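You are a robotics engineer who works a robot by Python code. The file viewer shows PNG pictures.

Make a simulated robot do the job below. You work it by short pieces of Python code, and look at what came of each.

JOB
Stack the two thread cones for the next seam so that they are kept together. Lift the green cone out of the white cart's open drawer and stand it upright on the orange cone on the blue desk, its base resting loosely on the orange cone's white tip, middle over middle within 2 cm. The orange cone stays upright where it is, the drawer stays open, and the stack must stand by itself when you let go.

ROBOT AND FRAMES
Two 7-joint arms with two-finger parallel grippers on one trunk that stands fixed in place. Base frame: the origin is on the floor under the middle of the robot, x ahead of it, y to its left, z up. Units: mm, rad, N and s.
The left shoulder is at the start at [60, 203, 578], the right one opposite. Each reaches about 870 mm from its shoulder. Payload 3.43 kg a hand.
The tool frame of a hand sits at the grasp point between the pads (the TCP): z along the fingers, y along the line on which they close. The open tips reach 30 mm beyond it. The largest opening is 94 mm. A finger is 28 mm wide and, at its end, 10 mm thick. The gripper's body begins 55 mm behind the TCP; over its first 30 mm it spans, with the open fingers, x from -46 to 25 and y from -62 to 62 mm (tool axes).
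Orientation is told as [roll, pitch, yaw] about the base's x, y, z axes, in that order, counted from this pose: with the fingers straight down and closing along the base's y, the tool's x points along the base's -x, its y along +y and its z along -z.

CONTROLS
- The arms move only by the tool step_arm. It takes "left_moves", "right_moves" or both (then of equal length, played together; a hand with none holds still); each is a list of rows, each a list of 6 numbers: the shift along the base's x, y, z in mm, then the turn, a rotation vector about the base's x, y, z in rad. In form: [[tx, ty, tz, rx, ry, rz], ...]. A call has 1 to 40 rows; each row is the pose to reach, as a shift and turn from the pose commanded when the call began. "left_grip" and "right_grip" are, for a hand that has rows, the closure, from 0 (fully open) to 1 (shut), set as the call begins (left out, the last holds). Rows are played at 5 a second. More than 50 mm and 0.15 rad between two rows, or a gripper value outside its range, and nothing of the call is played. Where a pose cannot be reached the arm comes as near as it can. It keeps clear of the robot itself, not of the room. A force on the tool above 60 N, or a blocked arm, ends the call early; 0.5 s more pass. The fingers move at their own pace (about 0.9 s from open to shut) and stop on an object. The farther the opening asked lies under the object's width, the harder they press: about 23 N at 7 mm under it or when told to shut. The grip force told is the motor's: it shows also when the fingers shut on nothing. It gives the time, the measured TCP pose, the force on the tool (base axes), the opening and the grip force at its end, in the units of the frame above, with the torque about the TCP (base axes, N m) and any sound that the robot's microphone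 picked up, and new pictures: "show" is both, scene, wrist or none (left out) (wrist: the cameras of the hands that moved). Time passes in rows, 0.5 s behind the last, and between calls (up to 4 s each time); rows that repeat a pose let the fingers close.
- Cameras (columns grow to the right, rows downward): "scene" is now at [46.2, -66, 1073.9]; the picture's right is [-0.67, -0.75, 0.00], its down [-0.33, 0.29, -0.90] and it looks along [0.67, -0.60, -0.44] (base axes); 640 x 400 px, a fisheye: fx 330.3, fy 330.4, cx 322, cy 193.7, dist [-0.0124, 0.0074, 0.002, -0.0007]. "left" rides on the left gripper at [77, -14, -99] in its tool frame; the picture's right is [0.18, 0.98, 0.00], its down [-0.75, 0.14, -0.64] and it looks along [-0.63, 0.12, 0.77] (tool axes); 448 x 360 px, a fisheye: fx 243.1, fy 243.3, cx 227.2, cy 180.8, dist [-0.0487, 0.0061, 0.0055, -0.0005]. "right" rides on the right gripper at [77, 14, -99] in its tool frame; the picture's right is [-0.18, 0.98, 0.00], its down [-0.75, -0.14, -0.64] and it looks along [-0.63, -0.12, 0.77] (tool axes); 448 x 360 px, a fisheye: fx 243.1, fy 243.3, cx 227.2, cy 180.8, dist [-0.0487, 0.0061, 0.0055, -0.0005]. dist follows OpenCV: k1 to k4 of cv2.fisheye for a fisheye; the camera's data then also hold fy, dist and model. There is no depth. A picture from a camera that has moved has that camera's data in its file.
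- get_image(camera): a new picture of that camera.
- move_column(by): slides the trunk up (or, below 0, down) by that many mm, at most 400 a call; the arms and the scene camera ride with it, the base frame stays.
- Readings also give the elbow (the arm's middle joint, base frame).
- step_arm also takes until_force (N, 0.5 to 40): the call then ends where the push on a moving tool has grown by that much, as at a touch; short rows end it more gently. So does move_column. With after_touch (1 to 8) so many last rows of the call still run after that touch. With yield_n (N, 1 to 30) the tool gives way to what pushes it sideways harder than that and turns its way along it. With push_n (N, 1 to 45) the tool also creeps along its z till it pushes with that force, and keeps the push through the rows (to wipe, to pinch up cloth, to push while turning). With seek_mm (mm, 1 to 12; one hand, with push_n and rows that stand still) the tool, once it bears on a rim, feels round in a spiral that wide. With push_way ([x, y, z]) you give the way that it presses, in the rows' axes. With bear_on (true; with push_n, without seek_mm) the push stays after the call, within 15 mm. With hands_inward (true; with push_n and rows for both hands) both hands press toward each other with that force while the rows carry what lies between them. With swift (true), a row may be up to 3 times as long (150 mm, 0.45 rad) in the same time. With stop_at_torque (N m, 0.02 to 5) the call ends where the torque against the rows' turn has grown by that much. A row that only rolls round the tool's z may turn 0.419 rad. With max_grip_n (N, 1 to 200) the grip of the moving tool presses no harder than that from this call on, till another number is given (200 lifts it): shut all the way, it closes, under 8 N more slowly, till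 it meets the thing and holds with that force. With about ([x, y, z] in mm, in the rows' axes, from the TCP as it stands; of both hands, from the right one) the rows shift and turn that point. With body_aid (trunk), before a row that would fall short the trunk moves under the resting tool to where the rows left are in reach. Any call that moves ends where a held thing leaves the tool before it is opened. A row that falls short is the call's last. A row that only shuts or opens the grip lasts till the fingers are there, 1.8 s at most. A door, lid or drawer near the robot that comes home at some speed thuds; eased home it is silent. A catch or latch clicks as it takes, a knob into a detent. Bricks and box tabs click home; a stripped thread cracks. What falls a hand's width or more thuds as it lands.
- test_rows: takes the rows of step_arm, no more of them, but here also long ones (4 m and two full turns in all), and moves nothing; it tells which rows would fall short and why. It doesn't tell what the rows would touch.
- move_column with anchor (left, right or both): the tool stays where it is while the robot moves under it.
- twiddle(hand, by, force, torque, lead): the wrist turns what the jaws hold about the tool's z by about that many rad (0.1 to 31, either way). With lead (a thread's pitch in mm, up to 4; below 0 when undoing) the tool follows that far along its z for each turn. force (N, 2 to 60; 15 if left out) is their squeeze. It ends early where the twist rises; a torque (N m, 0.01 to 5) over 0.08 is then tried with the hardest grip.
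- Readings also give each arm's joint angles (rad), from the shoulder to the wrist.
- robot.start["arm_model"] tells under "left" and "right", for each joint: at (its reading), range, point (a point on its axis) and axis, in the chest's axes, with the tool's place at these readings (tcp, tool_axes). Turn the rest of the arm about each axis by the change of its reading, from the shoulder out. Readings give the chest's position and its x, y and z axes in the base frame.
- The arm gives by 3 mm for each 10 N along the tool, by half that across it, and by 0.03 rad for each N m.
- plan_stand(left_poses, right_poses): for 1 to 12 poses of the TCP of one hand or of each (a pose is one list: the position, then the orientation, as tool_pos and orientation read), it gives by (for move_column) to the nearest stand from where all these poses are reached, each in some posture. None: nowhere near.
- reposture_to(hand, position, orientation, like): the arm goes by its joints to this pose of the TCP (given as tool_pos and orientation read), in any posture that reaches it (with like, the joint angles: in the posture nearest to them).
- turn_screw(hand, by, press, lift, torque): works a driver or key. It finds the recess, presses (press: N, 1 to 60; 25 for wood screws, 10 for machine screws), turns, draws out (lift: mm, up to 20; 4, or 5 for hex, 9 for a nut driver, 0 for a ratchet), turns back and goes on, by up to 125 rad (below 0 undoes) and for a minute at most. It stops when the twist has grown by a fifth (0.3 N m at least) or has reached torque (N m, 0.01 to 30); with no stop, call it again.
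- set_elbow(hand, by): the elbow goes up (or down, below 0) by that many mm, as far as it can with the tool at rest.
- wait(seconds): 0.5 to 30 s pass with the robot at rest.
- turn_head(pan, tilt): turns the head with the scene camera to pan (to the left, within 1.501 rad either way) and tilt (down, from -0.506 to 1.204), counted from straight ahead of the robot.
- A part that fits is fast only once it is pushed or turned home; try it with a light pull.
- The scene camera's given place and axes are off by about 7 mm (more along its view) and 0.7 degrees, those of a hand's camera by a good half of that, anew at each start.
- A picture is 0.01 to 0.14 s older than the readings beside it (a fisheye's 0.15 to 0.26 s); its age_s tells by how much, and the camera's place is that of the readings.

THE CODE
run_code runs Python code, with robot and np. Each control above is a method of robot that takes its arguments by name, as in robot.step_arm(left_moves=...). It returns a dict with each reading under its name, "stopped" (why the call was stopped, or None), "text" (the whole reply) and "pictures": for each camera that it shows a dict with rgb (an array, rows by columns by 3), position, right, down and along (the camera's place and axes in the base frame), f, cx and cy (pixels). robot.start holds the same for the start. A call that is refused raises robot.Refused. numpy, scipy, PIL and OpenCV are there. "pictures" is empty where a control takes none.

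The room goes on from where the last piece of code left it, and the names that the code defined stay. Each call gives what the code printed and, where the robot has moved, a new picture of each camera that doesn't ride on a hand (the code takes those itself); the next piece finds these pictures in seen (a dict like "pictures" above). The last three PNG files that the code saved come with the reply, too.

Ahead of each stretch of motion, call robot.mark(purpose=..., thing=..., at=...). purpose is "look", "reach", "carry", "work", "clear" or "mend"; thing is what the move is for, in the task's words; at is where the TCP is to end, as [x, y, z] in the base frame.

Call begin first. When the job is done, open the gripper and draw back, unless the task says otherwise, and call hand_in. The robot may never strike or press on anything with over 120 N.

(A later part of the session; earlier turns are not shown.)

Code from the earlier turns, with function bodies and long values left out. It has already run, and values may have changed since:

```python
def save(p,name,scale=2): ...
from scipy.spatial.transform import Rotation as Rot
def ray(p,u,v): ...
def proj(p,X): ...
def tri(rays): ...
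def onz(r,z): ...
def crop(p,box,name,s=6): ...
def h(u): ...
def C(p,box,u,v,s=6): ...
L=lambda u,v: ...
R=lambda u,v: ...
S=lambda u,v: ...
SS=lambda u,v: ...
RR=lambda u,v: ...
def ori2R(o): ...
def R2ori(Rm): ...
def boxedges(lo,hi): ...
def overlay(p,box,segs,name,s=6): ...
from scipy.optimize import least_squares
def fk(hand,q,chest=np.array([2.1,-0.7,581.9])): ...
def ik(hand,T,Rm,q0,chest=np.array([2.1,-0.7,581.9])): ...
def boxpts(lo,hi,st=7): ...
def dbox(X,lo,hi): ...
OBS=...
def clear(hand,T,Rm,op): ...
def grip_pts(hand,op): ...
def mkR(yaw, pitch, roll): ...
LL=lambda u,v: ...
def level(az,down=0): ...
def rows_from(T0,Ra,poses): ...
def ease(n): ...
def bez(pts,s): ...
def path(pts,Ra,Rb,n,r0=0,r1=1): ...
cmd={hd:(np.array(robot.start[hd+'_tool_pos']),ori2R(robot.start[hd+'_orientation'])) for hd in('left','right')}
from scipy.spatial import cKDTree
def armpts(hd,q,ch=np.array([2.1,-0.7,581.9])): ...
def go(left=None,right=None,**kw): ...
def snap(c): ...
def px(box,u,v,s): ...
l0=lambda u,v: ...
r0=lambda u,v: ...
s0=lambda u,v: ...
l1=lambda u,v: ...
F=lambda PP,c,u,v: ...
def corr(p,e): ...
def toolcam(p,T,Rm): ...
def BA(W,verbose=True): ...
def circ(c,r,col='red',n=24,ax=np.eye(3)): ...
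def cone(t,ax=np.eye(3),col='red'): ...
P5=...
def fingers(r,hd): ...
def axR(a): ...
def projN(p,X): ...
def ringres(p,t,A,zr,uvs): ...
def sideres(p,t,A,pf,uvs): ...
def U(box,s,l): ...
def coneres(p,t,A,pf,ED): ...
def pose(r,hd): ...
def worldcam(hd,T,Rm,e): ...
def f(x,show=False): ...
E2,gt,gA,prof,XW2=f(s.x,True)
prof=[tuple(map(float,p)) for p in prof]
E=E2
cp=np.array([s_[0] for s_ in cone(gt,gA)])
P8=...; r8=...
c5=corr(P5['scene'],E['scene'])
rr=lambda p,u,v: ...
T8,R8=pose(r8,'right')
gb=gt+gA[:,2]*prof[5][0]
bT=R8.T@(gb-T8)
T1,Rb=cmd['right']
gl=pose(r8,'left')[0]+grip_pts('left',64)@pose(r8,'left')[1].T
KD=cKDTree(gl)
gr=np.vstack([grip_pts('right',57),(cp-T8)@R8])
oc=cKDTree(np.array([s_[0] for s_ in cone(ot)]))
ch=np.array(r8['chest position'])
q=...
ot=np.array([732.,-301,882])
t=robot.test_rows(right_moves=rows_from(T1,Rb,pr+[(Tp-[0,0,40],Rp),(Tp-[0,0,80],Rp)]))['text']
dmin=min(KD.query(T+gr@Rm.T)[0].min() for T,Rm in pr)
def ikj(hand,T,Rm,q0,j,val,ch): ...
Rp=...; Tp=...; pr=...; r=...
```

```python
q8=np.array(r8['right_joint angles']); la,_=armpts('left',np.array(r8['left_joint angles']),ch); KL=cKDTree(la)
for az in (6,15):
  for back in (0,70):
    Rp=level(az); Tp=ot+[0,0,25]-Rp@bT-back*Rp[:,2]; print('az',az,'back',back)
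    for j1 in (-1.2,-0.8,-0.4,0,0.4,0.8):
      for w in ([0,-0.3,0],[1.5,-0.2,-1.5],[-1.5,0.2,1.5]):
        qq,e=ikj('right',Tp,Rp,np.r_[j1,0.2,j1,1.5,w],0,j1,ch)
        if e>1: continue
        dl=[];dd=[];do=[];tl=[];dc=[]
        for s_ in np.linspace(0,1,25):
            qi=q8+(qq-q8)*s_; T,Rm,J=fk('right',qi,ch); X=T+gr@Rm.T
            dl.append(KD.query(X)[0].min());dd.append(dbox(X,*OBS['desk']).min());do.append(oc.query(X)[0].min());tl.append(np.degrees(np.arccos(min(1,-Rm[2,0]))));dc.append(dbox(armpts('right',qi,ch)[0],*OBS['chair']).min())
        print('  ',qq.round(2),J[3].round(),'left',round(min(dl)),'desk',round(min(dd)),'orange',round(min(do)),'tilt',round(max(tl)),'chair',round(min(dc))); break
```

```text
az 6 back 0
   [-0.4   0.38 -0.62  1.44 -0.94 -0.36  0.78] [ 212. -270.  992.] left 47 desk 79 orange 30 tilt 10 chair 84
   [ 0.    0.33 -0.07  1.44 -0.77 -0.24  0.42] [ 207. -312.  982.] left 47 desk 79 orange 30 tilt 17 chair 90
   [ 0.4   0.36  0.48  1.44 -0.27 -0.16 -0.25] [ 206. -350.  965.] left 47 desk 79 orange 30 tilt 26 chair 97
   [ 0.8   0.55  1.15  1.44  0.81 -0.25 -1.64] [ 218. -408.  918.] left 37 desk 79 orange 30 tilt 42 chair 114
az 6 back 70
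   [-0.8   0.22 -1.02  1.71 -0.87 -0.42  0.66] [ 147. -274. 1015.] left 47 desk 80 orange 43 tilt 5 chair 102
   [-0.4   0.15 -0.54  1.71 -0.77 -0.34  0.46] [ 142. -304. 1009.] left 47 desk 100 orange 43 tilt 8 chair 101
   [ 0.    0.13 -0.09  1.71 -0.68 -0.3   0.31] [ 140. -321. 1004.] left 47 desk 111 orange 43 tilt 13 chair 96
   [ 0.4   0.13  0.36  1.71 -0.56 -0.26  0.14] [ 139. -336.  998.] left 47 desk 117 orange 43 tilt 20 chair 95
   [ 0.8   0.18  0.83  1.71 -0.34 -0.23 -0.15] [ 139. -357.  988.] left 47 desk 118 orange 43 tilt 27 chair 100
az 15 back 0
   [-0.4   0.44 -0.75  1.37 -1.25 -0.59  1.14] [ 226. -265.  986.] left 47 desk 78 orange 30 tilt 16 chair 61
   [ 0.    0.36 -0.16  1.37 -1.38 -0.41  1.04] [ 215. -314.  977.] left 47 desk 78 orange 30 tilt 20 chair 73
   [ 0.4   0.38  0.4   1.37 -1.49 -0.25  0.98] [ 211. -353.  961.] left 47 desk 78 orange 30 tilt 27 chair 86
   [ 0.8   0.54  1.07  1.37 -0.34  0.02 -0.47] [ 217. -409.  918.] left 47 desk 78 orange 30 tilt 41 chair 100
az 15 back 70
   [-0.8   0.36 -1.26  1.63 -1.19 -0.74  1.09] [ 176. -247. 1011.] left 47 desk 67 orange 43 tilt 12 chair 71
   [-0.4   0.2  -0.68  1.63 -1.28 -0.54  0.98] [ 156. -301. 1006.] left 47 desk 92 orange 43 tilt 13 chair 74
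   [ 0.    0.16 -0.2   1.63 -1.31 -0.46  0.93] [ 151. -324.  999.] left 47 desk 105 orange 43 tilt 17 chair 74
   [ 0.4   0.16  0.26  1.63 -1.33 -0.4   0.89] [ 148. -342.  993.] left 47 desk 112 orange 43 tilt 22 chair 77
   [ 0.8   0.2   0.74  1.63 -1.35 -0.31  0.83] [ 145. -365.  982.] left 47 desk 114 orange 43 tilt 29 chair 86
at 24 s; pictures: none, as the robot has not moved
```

```python
az=3; Rp=level(az); Tp=ot+[0,0,30]-Rp@bT-8*Rp[:,2]
qq,e=ikj('right',Tp,Rp,np.r_[-0.4,0.3,-0.5,1.5,-0.7,-0.3,0.5],0,-0.4,ch); print(qq.round(2),e)
ok=e<1
for s_ in np.linspace(0,1,11):
    qi=q8+(qq-q8)*s_; T,Rm,J=fk('right',qi,ch); X=T+gr@Rm.T; a=armpts('right',qi,ch)[0]
    v=[round(KD.query(X)[0].min()),round(dbox(X,*OBS['desk']).min()),round(oc.query(X)[0].min()),round(dbox(a,*OBS['chair']).min())-45,round(KL.query(a)[0].min())-60]; ok&=min(v)>20
    print(T.round(),J[3].round(),v)
if ok:
    robot.mark(purpose='carry',thing='green cone',at=list(map(float,Tp)))
    r9=robot.reposture_to(hand='right',position=list(map(float,Tp)),orientation=[0,-np.pi/2,float(np.radians(az))],like=list(map(float,qq))); print(r9['text'])
    cmd['right']=(Tp,Rp)
    P9={c:snap(c) for c in('scene','left','right')}
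    T9,R9=pose(r9,'right'); g9=T9+R9@R8.T@(gt-T8); A9=R9@R8.T@gA
    overlay(corr(P9['left'],E['left']),(0,160,110,320),cone(g9,A9)+cone(ot,col='blue'),'a.png',7); overlay(corr(P9['right'],E['right']),(100,0,320,250),cone(g9,A9)+cone(ot,col='blue'),'b.png',5)
```

```text
[-0.4   0.34 -0.57  1.48 -0.73 -0.29  0.54] 0.0006365125177074494
[ 480. -150.  754.] [ 129. -537.  740.] [47, 130, 220, 102, 97]
[ 512. -222.  786.] [  90. -532.  789.] [97, 100, 153, 89, 136]
[ 530. -285.  827.] [  59. -515.  837.] [147, 95, 130, 74, 184]
[ 539. -333.  874.] [  38. -488.  883.] [191, 109, 139, 58, 227]
[ 545. -363.  922.] [  29. -454.  924.] [210, 138, 143, 50, 257]
[ 555. -375.  966.] [  33. -416.  959.] [217, 170, 153, 47, 265]
[ 572. -371.  998.] [  48. -378.  986.] [211, 195, 155, 56, 253]
[ 598. -357. 1016.] [  76. -342. 1004.] [198, 193, 141, 81, 237]
[ 634. -337. 1015.] [ 112. -312. 1013.] [184, 170, 113, 114, 216]
[ 676. -317.  994.] [ 155. -289. 1010.] [170, 134, 73, 134, 195]
[ 720. -301.  954.] [ 201. -274.  996.] [164, 86, 31, 138, 176]
clock: 27.6
left_tool_pos: [455.5, -60.2, 882.0]
left_orientation: [-0.049, -0.28, 0.082]
left_wrist_force: [0.4, 0.5, 0.2]
left_ft_torque: [0.01, -0.01, 0.0]
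left_grip_width: 64.5
left_gripper_force: 0.1
left_joint angles: [-0.777, 0.457, 0.096, 1.283, -0.468, 1.47, 0.953]
left_elbow: [190.2, 179.9, 1011.1]
right_tool_pos: [720.1, -300.9, 953.1]
right_orientation: [-0.1, -1.566, 0.152]
right_wrist_force: [-0.2, -0.6, -0.2]
right_ft_torque: [-0.03, 0.01, -0.01]
right_grip_width: 57.1
right_gripper_force: 23.0
right_joint angles: [-0.382, 0.335, -0.541, 1.492, -0.695, -0.286, 0.492]
right_elbow: [199.7, -277.8, 1000.8]
trunk travel left (down, up): [-245.0, 5.0]
chest position: [1.1, -1.2, 694.0]
chest axes: [[1.0, 0.0, -0.0024], [0.0, 1.0, 0.001], [0.0024, -0.001, 1.0]]
head pan, tilt: [-0.728, 0.454]
at 28 s; pictures: scene, a.png, b.png
```

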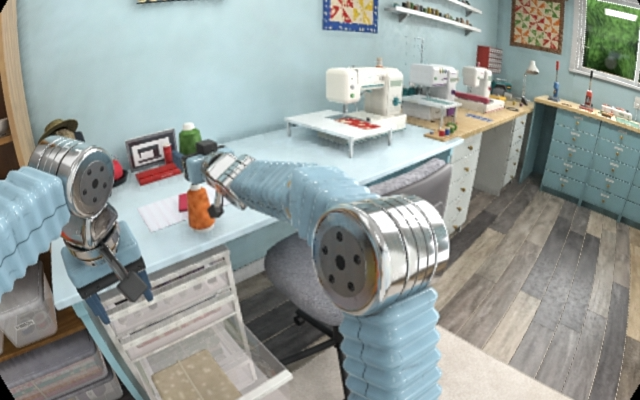

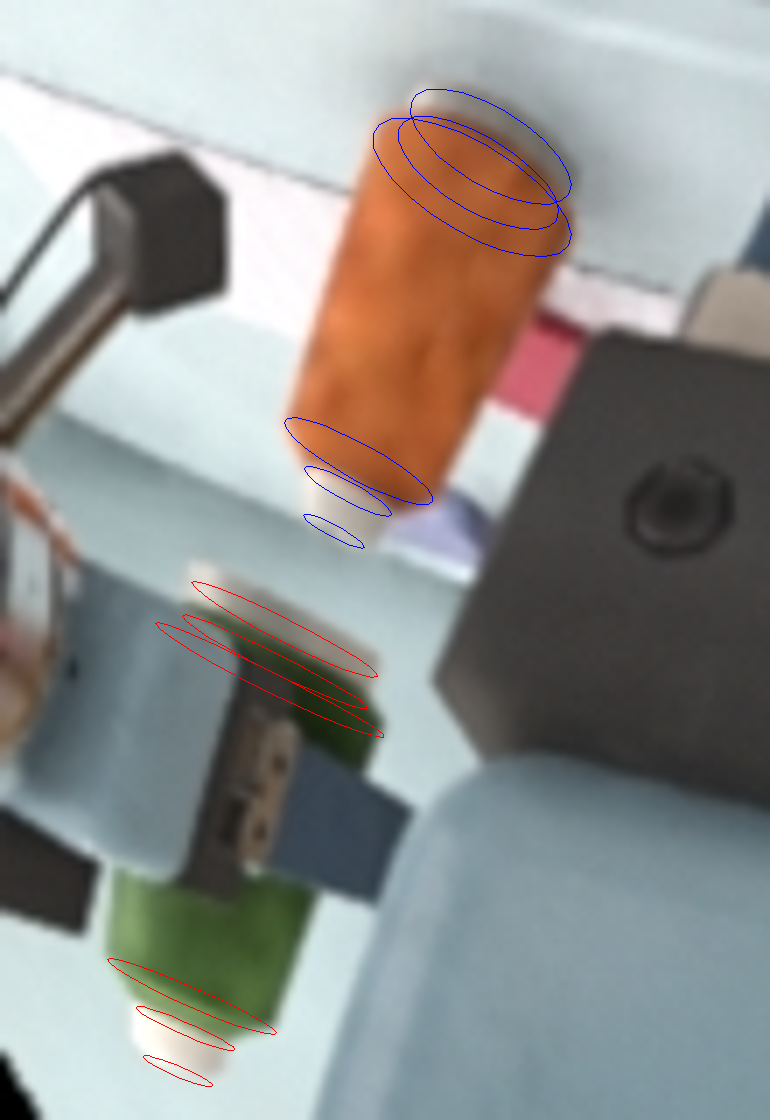

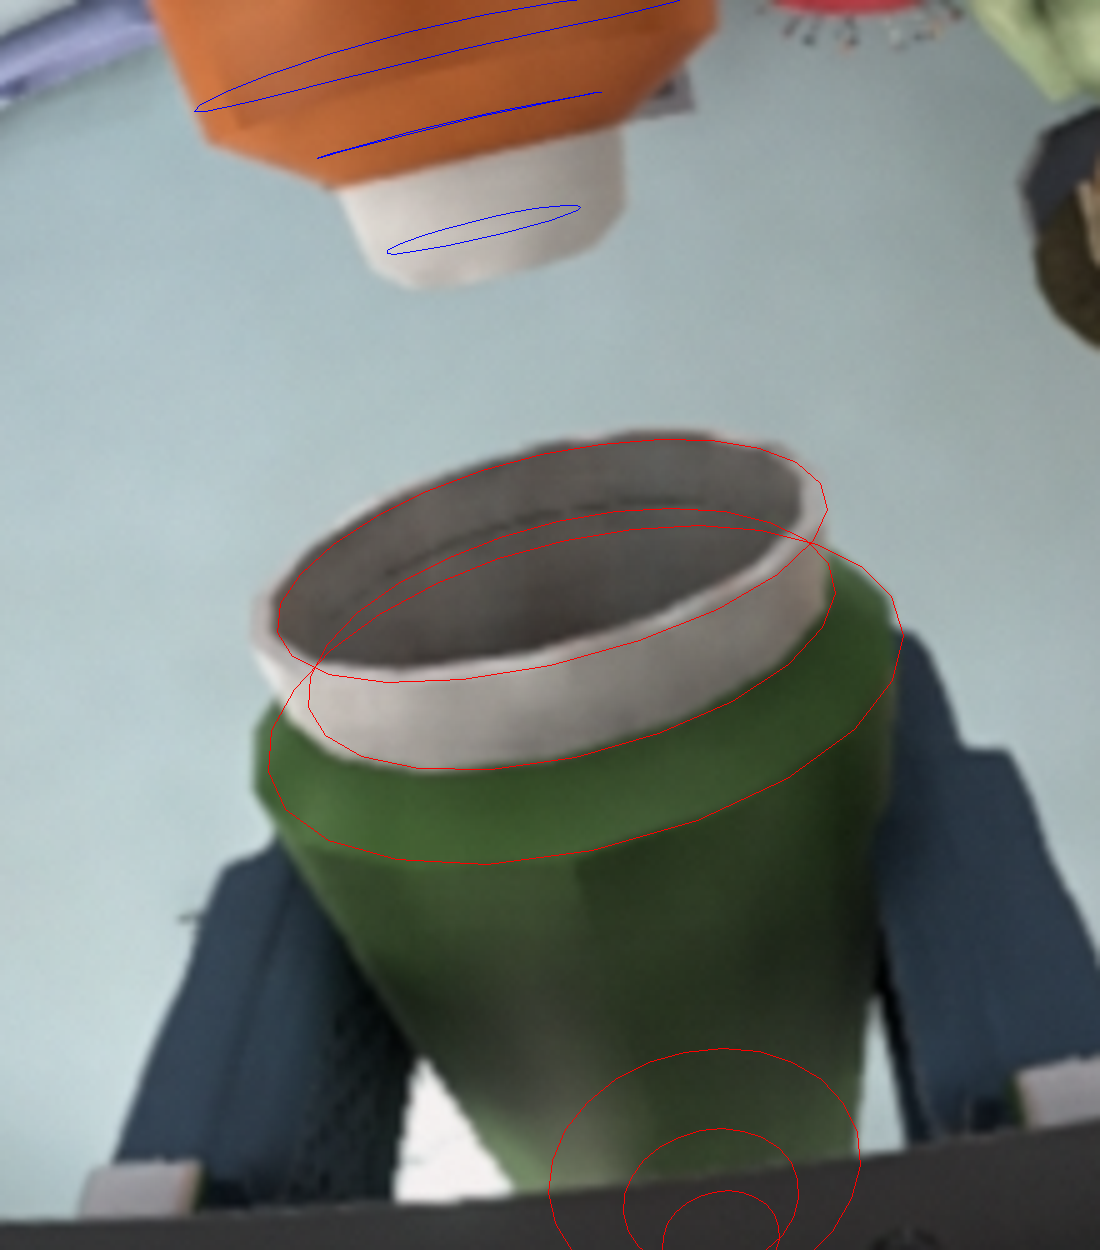

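```python
B=(100,0)
GR={3:U(B,5,[(256,785),(300,833),(400,861),(500,863),(600,848),(720,812),(820,755),(878,700),(896,640),(880,590),(258,735)]),
 5:U(B,5,[(252,625),(285,565),(370,505),(450,470),(550,443),(650,430),(740,434),(800,458),(828,500)]),
 's':U(B,5,[(300,860),(430,1060),(470,1125),(505,1180),(872,1020),(857,1140)])}
OR={'s':U(B,5,[(155,3),(180,72),(205,135),(718,5),(719,25)]),2:U(B,5,[(208,143),(719,30)]),1:U(B,5,[(336,190),(623,122)]),0:U(B,5,[(415,289),(500,276),(595,247)])}
B=(0,160)
GL={'s':U(B,7,[(115,880),(107,945),(313,905),(297,955),(280,1005)]),5:U(B,7,[(190,565),(290,603),(380,662)]),3:U(B,7,[(386,722)])}
OL={'s':U(B,7,[(363,165),(335,260),(310,345),(288,415),(560,270),(520,345),(480,420),(445,485)]),0:U(B,7,[(310,525),(350,548)])}
cr=worldcam('right',T9,R9,E['right']); cl0=corr(P9['left'],E['left'])
def f2(x,useleft=True):
    g=x[:3];A=axR(x[3:5]);o=x[5:8]; cl=corr(cl0,np.r_[0,0,0,x[8:11]]); pf=list(prof); pf[5]=(prof[5][0],x[11]); pf[2]=(prof[2][0],x[12])
    r=coneres(cr,g,A,pf,GR)+coneres(cr,o,np.eye(3),pf,OR)+list(x[8:11]/0.007)+list(x[3:5]/0.03)+[(x[11]-26.5)/1,(x[12]-22.2)/0.4]
    if useleft: r+=list(2*np.array(coneres(cl,g,A,pf,GL)+coneres(cl,o,np.eye(3),pf,OL)))
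    return np.array(r)
for ul in (False,True):
    s=least_squares(f2,np.r_[g9,0,0,ot+[0,1,3.5],0,0,0,26.5,22.2],args=(ul,),loss='soft_l1'); x=s.x
    gbase=x[:3]+axR(x[3:5])[:,2]*prof[5][0]
    print('green top',x[:3].round(1),'base',gbase.round(1),'tilt',np.degrees(x[3:5]).round(1),'orange',x[5:8].round(1),'d',(x[5:8]-gbase).round(1),x[11:].round(1),np.abs(s.fun).max().round(1))
gT=R9.T@(x[:3]-T9); gAT=R9.T@axR(x[3:5]); ot9=x[5:8]; prof[5]=(prof[5][0],x[11]); prof[2]=(prof[2][0],x[12])
cr['rgb']=P9['right']['rgb']; overlay(cr,(100,0,320,250),cone(x[:3],axR(x[3:5]))+cone(ot9,col='blue'),'b.png',5)
```

```text
green top [ 724.7 -300.6 1023.6] base [ 723.7 -301.1  911.2] tilt [-0.2  0.5] orange [ 730.6 -298.7  886.4] d [  6.9   2.4 -24.8] [27.  22.5] 0.8
green top [ 724.5 -300.5 1023.5] base [ 723.6 -301.1  911.1] tilt [-0.3  0.5] orange [ 730.5 -298.7  886.4] d [  6.9   2.4 -24.7] [26.9 22.4] 0.8
at 28 s; pictures: b.png
```

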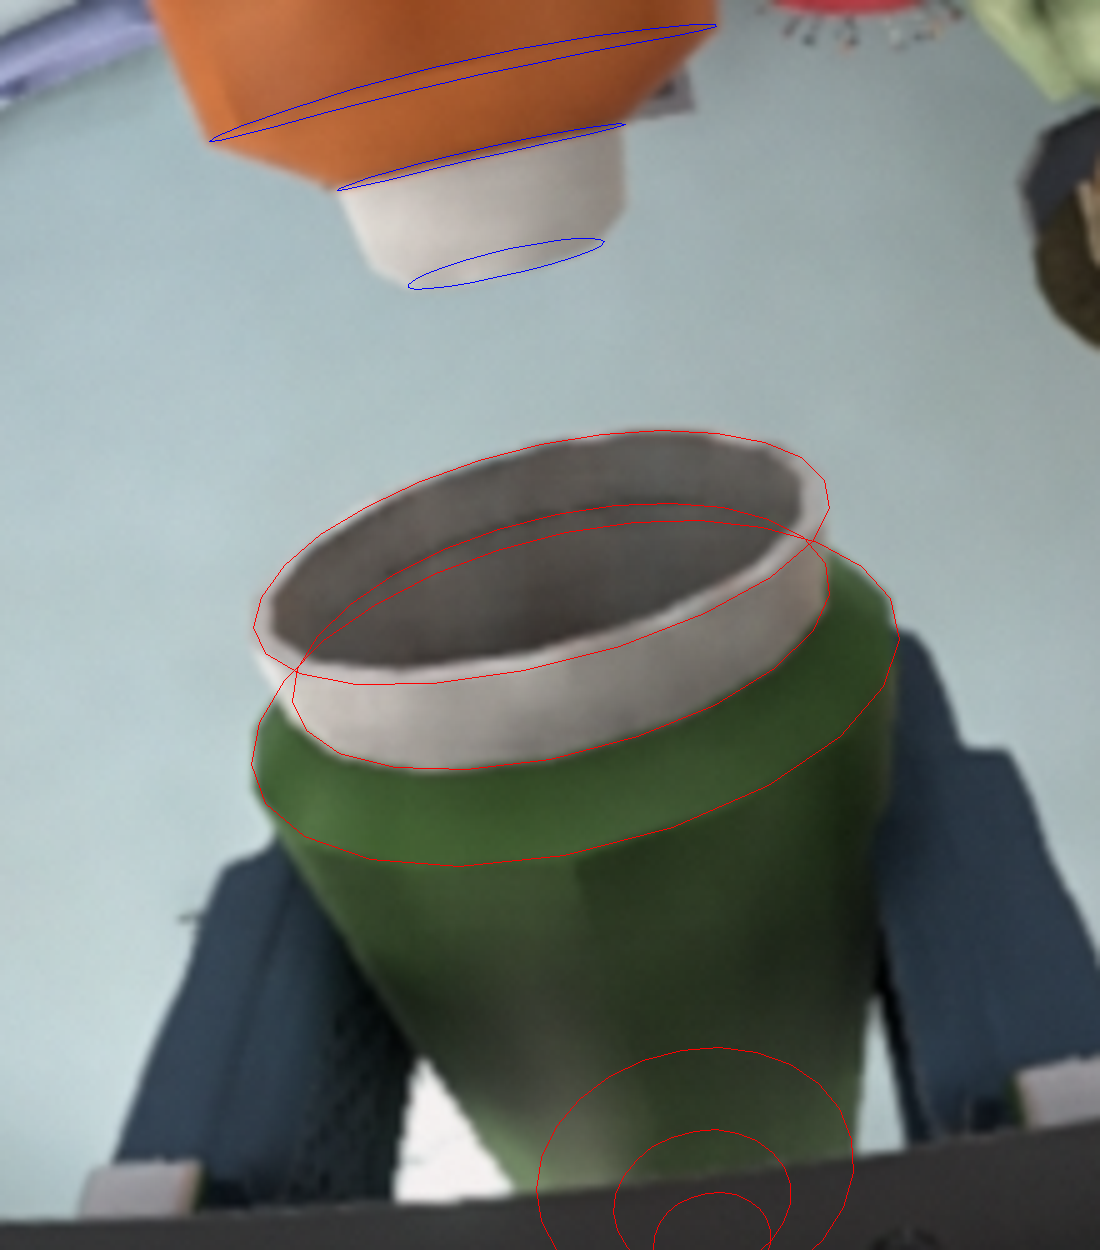

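```python
T1,Rb=cmd['right']; D=np.array([6.7,2.3,-24.7])
pr=[(T1+[D[0]*a,D[1]*a,-z],Rb) for a,z in[(.35,2),(.7,6),(.92,10.5),(1,15),(1,19),(1,21.5),(1,23),(1,24),(1,25),(1,26),(1,27),(1,28),(1,29),(1,30.5),(1,32.5),(1,34.5),(1,36)]]
robot.mark(purpose='carry',thing='green cone',at=list(map(float,pr[-1][0])))
r10=go(None,pr,until_force=2.5)
P10={c:snap(c) for c in('scene','left','right')}
T10,R10=pose(r10,'right'); cr=worldcam('right',T10,R10,E['right']); cr['rgb']=P10['right']['rgb']
sg=cone(T10+R10@gT,R10@gAT)+cone(ot9,col='blue')
crop(P10['left'],(0,160,110,320),'a.png',7); overlay(cr,(100,0,320,250),sg,'b.png',5)
```

```text
clock: 30.8
left_tool_pos: [455.7, -60.2, 881.8]
left_orientation: [-0.049, -0.28, 0.082]
left_wrist_force: [0.1, -0.7, 0.0]
left_ft_torque: [0.02, -0.01, 0.05]
left_grip_width: 64.5
left_gripper_force: 0.1
left_joint angles: [-0.777, 0.459, 0.096, 1.283, -0.468, 1.47, 0.953]
left_elbow: [190.2, 179.9, 1011.1]
right_tool_pos: [726.6, -298.0, 927.7]
right_orientation: [0.079, -1.567, -0.027]
right_wrist_force: [-0.8, 0.4, -0.3]
right_ft_torque: [0.0, 0.03, 0.03]
right_grip_width: 57.1
right_gripper_force: 22.8
right_joint angles: [-0.393, 0.375, -0.581, 1.525, -0.613, -0.358, 0.435]
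right_elbow: [209.7, -270.2, 995.9]
right joints allow a turn about the tool's z of: [5.934, -2.967]
trunk travel left (down, up): [-245.0, 5.0]
chest position: [1.1, -1.1, 694.0]
chest axes: [[1.0, 0.0, -0.0024], [0.0, 1.0, 0.0009], [0.0024, -0.0009, 1.0]]
head pan, tilt: [-0.728, 0.454]
stopped in row 13 (right hand): the force on the tool changed by as much as was asked; the commanded pose now lies on the row's line, as far along as the tool got
at 31 s; pictures: scene, a.png, b.png
```

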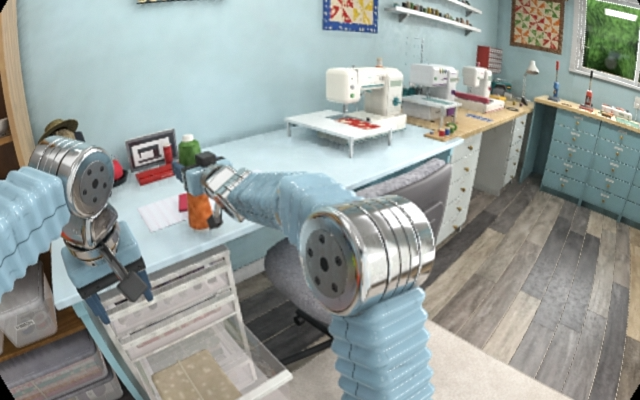

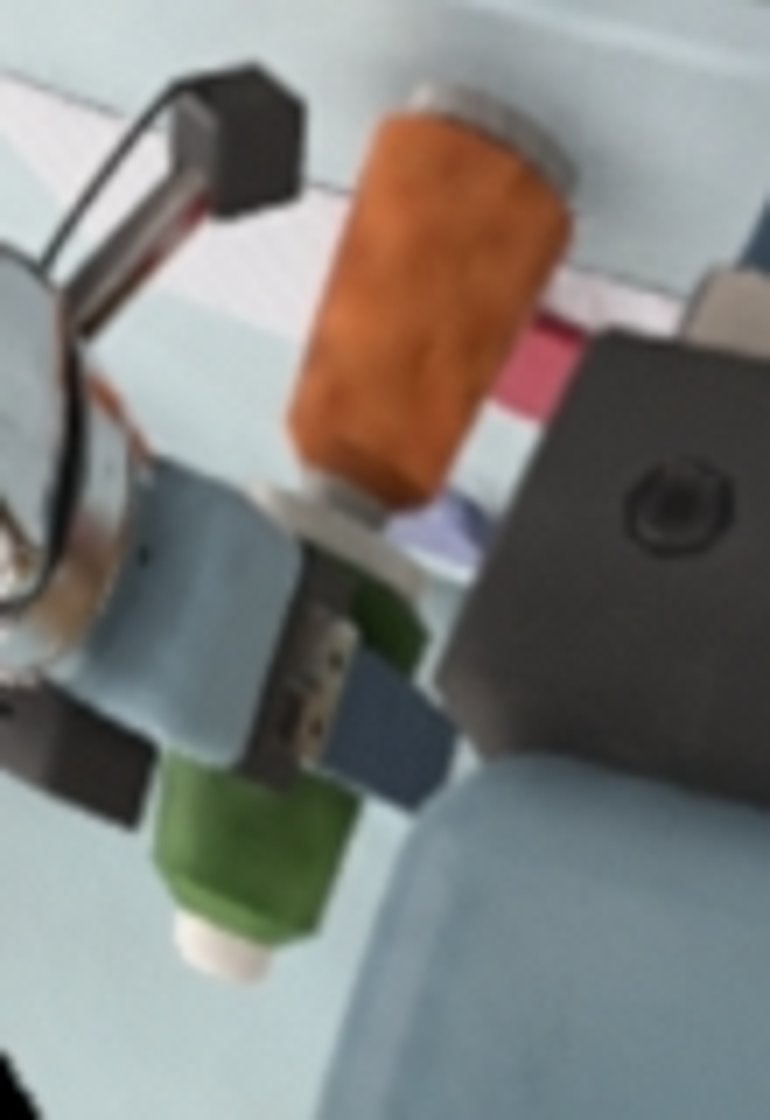

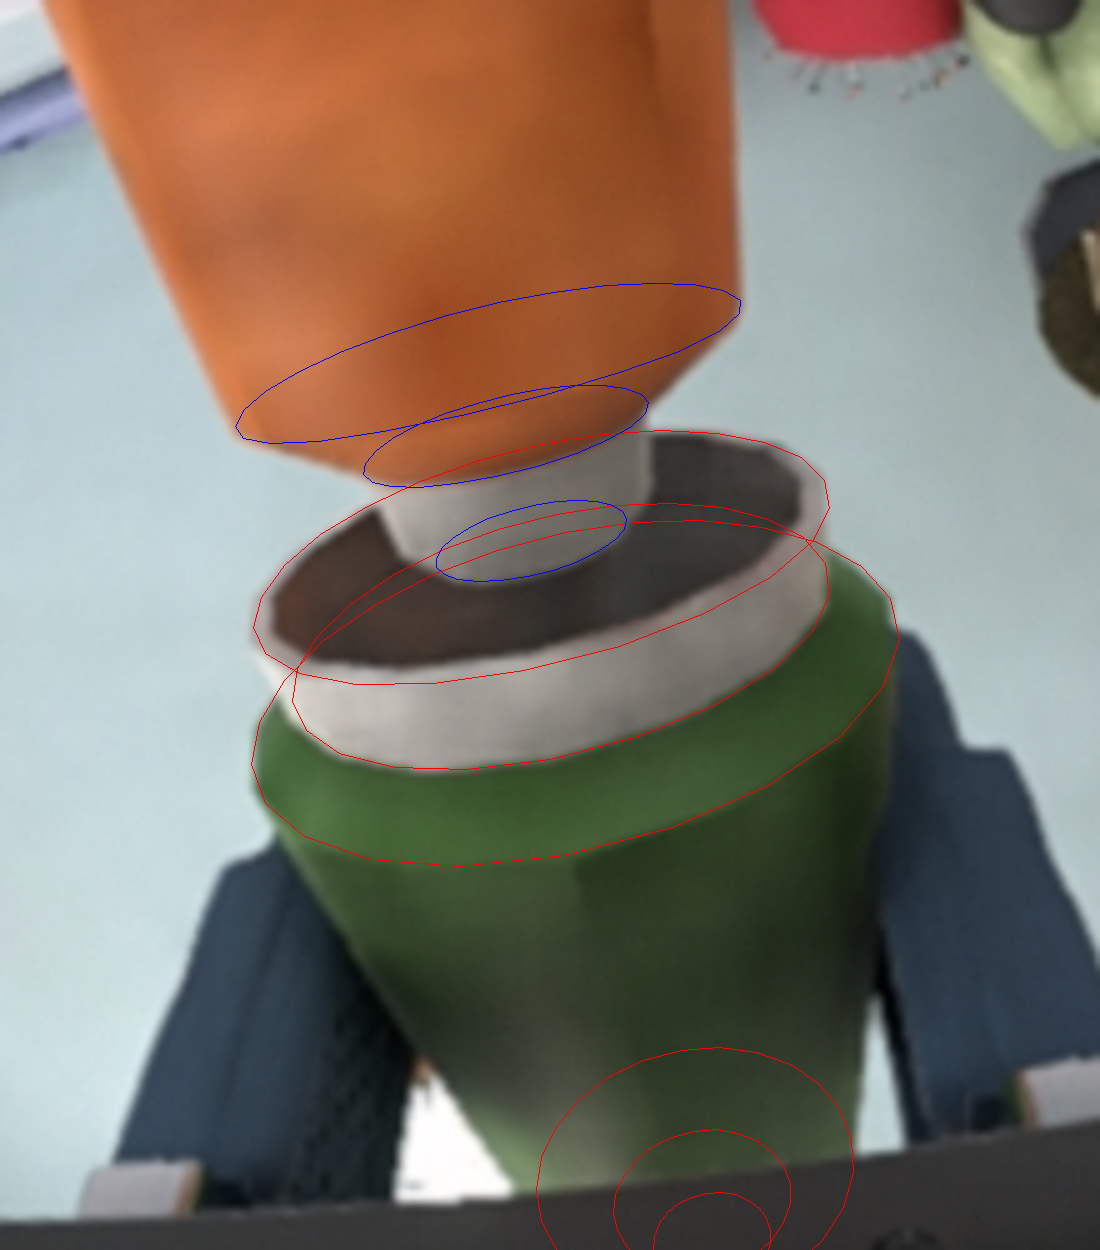

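```python
gb10=T10+R10@gT+(R10@gAT)[:,2]*prof[5][0]; print('base - tip',(gb10-ot9).round(1),'tilt',np.degrees(np.arccos((R10@gAT)[2,2])).round(1))
T1,Rb=cmd['right']; Tend=T1-140*Rb[:,2]+[0,0,10]
robot.mark(purpose='clear',thing='green cone',at=list(map(float,Tend)))
r11=go(None,[cmd['right']]*2,right_grip=0.2)
P11={c:snap(c) for c in('left','right')}
crop(P11['left'],(0,160,110,320),'a.png',7); cr=worldcam('right',*pose(r11,'right'),E['right']); cr['rgb']=P11['right']['rgb']; overlay(cr,(100,0,320,250),sg,'b.png',5)
pr=path([T1,T1-70*Rb[:,2],Tend],Rb,Rb,10)
print(robot.test_rows(right_moves=rows_from(T1,Rb,pr))['text'])
```

```text
base - tip [-0.4  0.5 -0.7] tilt 0.5
clock: 31.5
left_tool_pos: [455.6, -60.2, 881.9]
left_orientation: [-0.049, -0.28, 0.082]
left_wrist_force: [0.1, 0.5, 0.9]
left_mean force: [-0.1, -0.1, -0.06]
left_ft_torque: [-0.03, 0.0, -0.01]
left_grip_width: 64.5
left_gripper_force: 0.0
left_joint angles: [-0.777, 0.457, 0.096, 1.283, -0.468, 1.47, 0.953]
left_elbow: [190.2, 179.9, 1011.1]
right_tool_pos: [726.2, -297.7, 927.9]
right_orientation: [0.253, -1.567, -0.203]
right_wrist_force: [0.0, -0.6, 0.1]
right_mean force: [-0.11, -0.19, -0.03]
right_ft_torque: [-0.04, -0.01, 0.01]
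right_grip_width: 75.1
right_gripper_force: 0.1
right_joint angles: [-0.393, 0.375, -0.581, 1.527, -0.613, -0.356, 0.435]
right_elbow: [208.4, -272.1, 990.6]
right joints allow a turn about the tool's z of: [5.934, -2.967]
trunk travel left (down, up): [-245.0, 5.0]
chest position: [1.1, -1.1, 694.0]
chest axes: [[1.0, 0.0, -0.0024], [0.0, 1.0, 0.0009], [0.0024, -0.0009, 1.0]]
head pan, tilt: [-0.728, 0.454]
every row is in reach
at 32 s; pictures: scene, a.png, b.png
```

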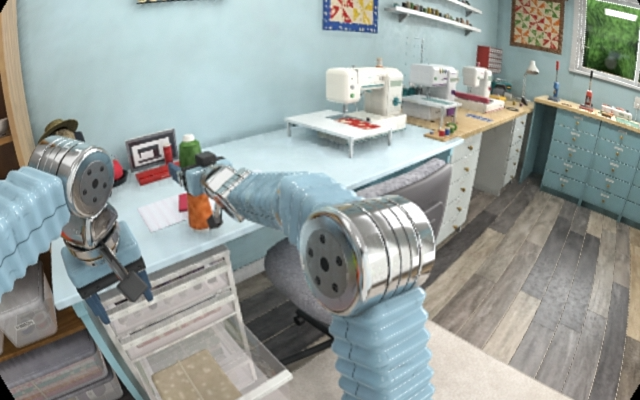

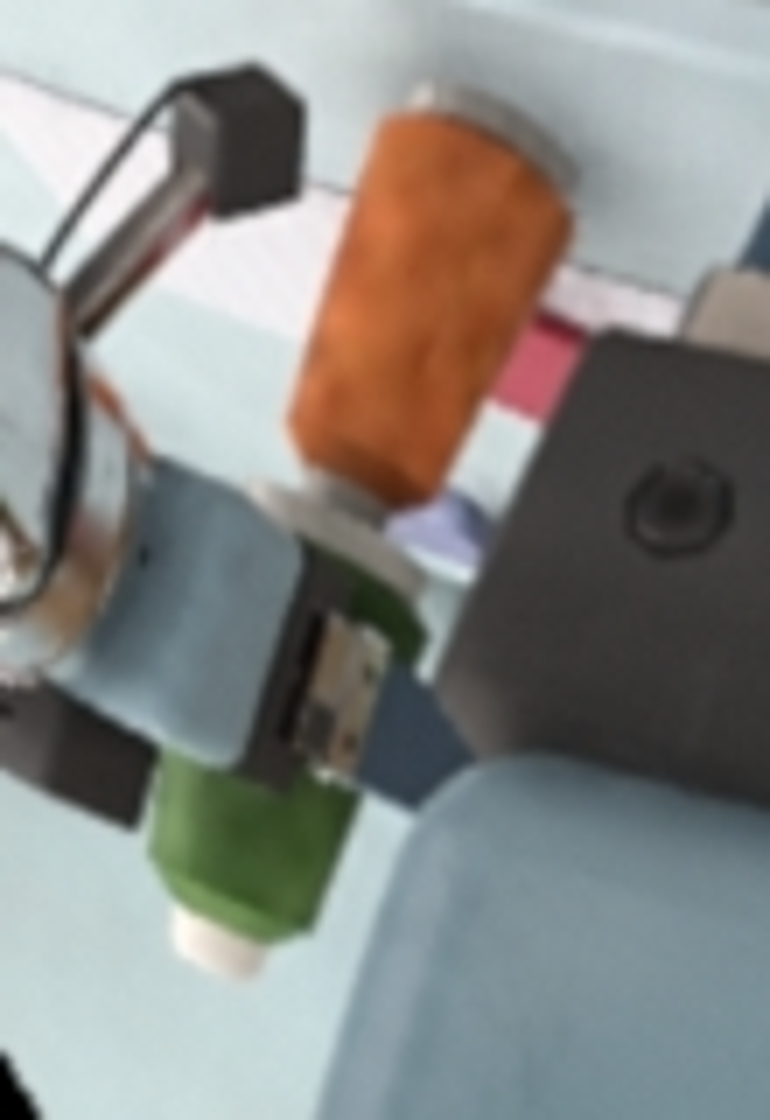

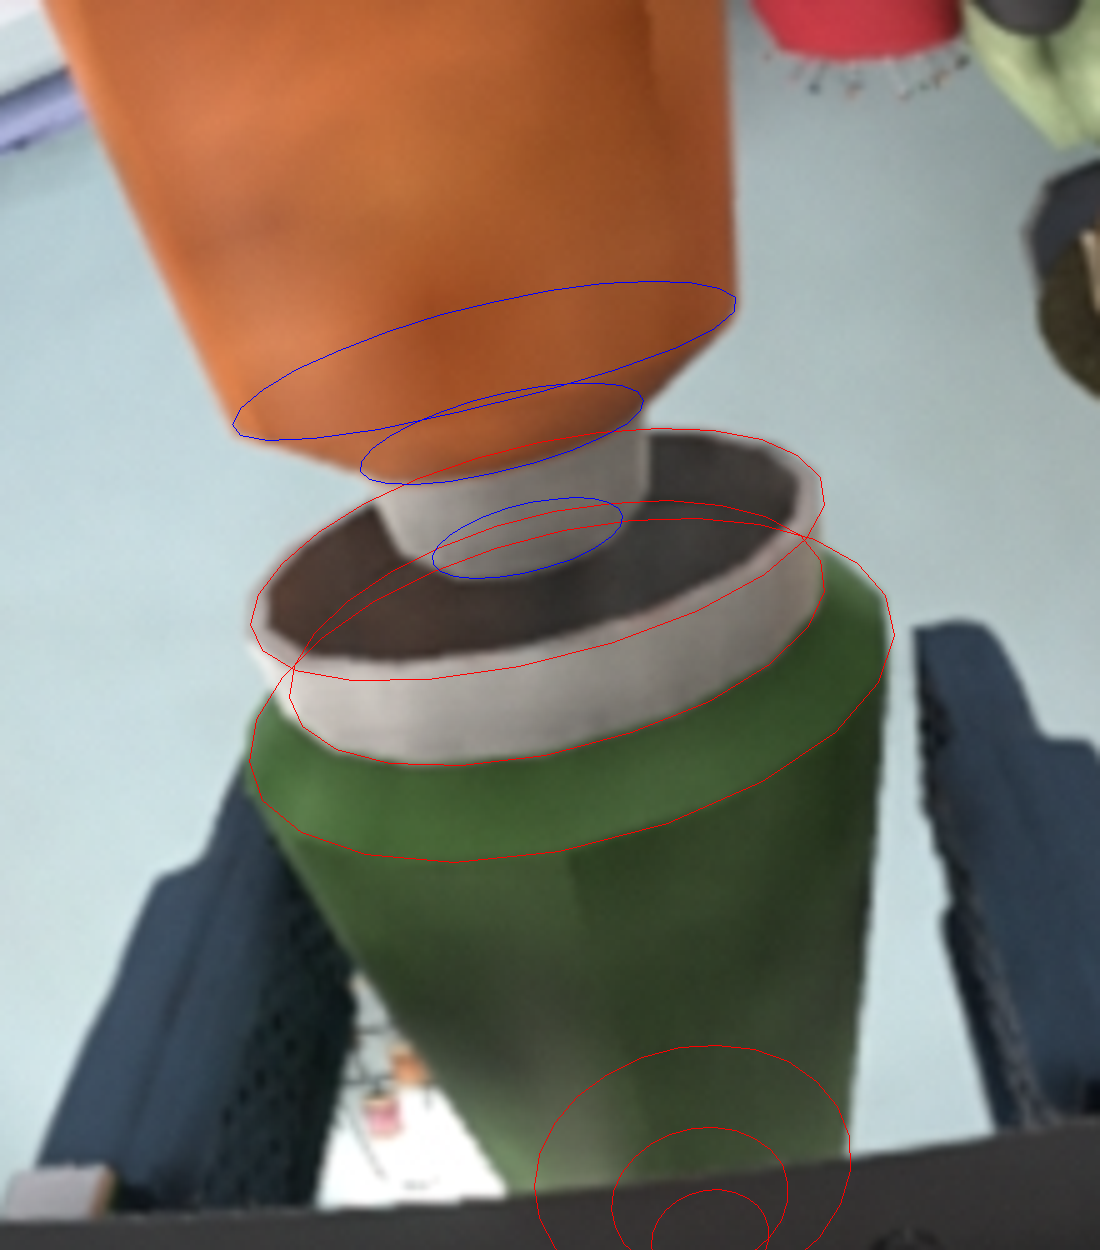

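```python
Tend=T1-155*Rb[:,2]+[0,0,-25]
pr=path([T1,T1-70*Rb[:,2],T1-120*Rb[:,2],Tend],Rb,Rb,11)
t=robot.test_rows(right_moves=rows_from(T1,Rb,pr))['text']; print(t)
if 'every row' in t:
    robot.mark(purpose='clear',thing='green cone',at=list(map(float,Tend)))
    r12=go(None,pr,right_grip=0.0)
    P12={c:snap(c) for c in('scene','left','right')}
    save(P12['scene'],'c.png'); save(P12['left'],'a.png'); cr=worldcam('right',*pose(r12,'right'),E['right']); cr['rgb']=P12['right']['rgb']; overlay(cr,(100,0,320,250),sg,'b.png',4)
```

```text
every row is in reach
clock: 34.0
left_tool_pos: [455.6, -60.3, 881.9]
left_orientation: [-0.049, -0.28, 0.082]
left_wrist_force: [-0.8, -0.3, -1.2]
left_ft_torque: [0.03, 0.01, 0.0]
left_grip_width: 64.5
left_gripper_force: 0.1
left_joint angles: [-0.777, 0.459, 0.096, 1.283, -0.468, 1.47, 0.953]
left_elbow: [190.2, 179.9, 1011.1]
right_tool_pos: [572.6, -307.3, 902.9]
right_orientation: [-1.736, -1.564, 1.786]
right_wrist_force: [0.3, -1.3, 0.2]
right_ft_torque: [0.01, -0.06, 0.01]
right_grip_width: 93.7
right_gripper_force: 0.0
right_joint angles: [-0.604, -0.11, -0.667, 2.117, -0.25, -0.45, -0.199]
right_elbow: [67.3, -344.3, 1005.7]
right joints allow a turn about the tool's z of: [5.411, -2.967]
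trunk travel left (down, up): [-245.0, 5.0]
chest position: [0.7, -1.3, 694.0]
chest axes: [[1.0, 0.0, -0.0018], [0.0, 1.0, 0.0011], [0.0018, -0.0011, 1.0]]
head pan, tilt: [-0.728, 0.454]
at 34 s; pictures: scene, c.png, a.png, b.png
```

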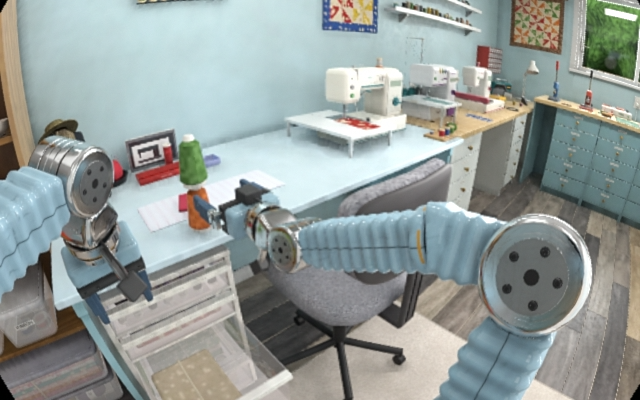

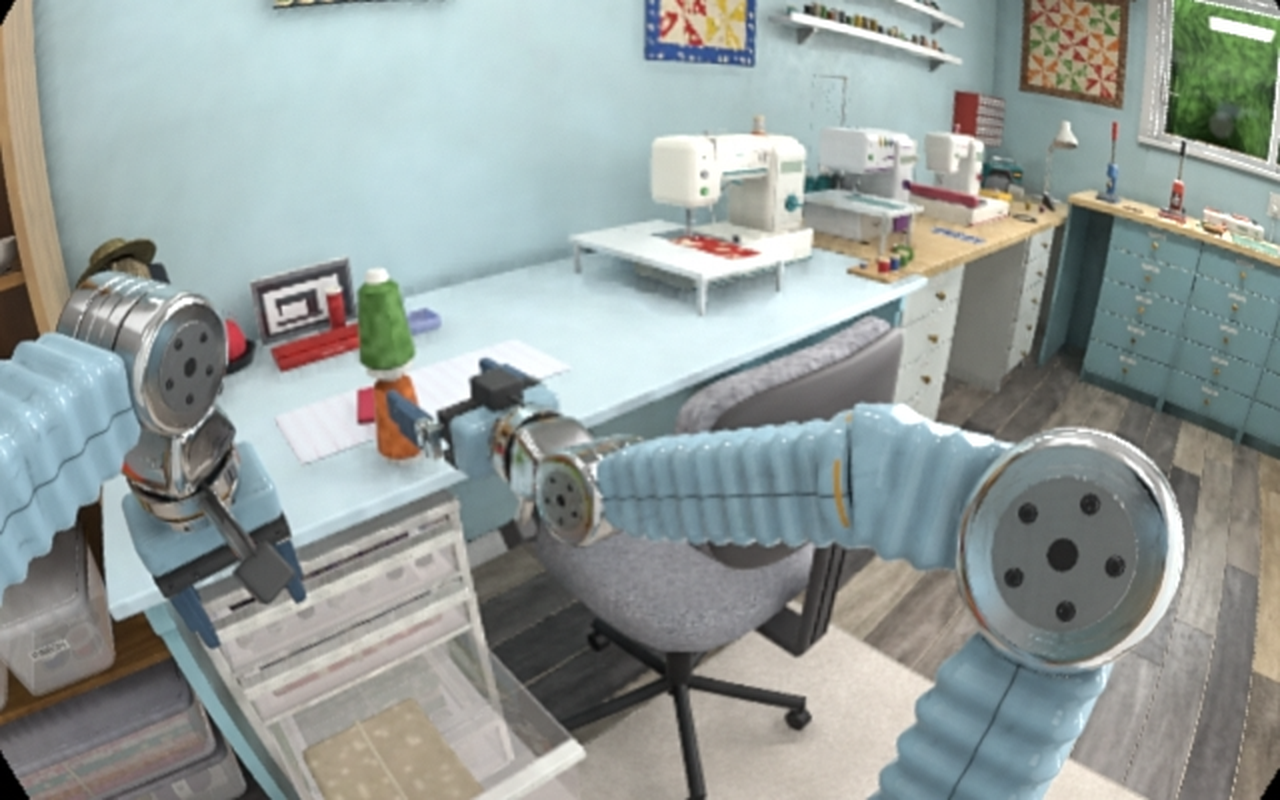

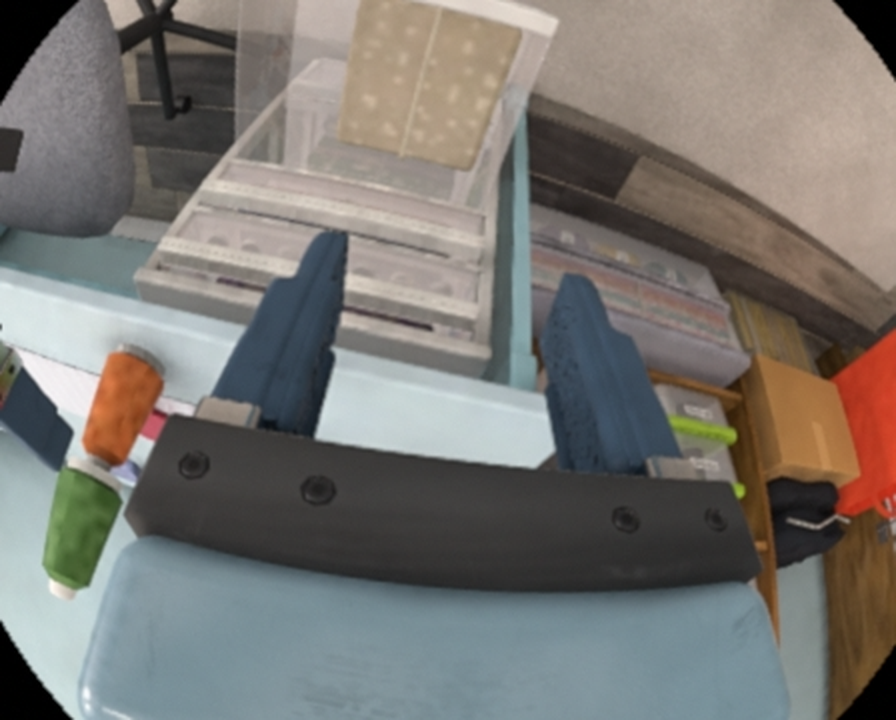

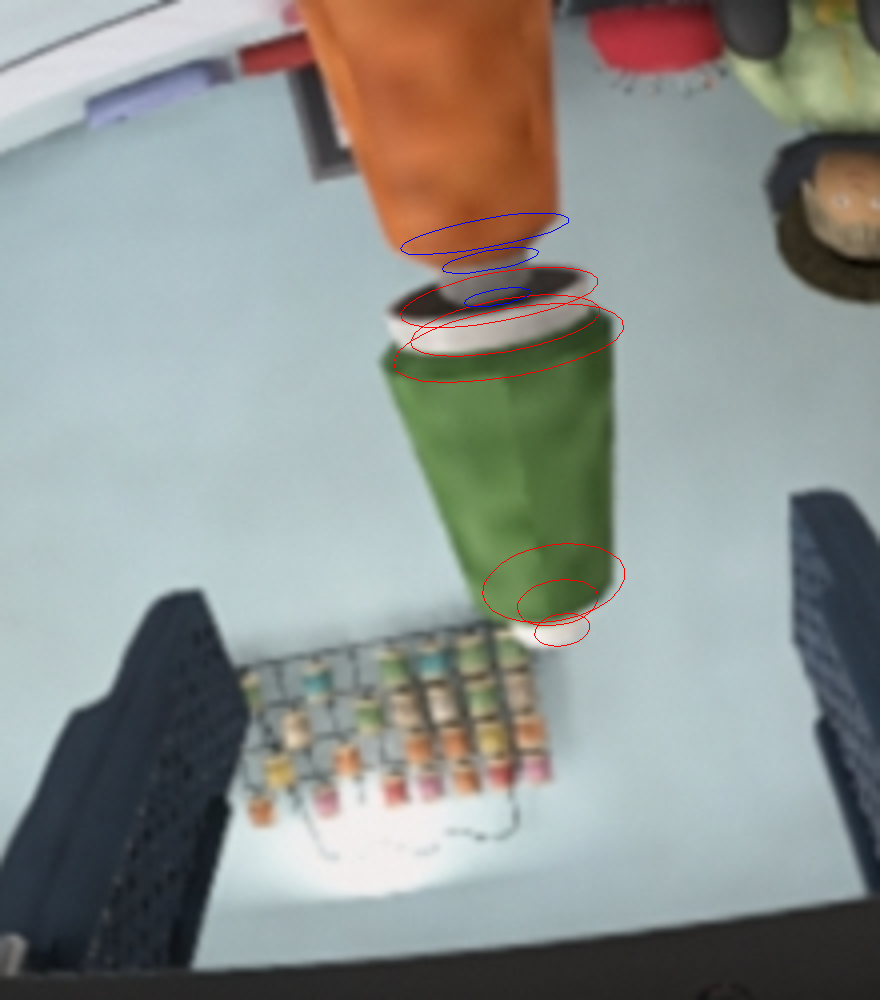

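Request:
hand_in()

```text
Handed in.
```

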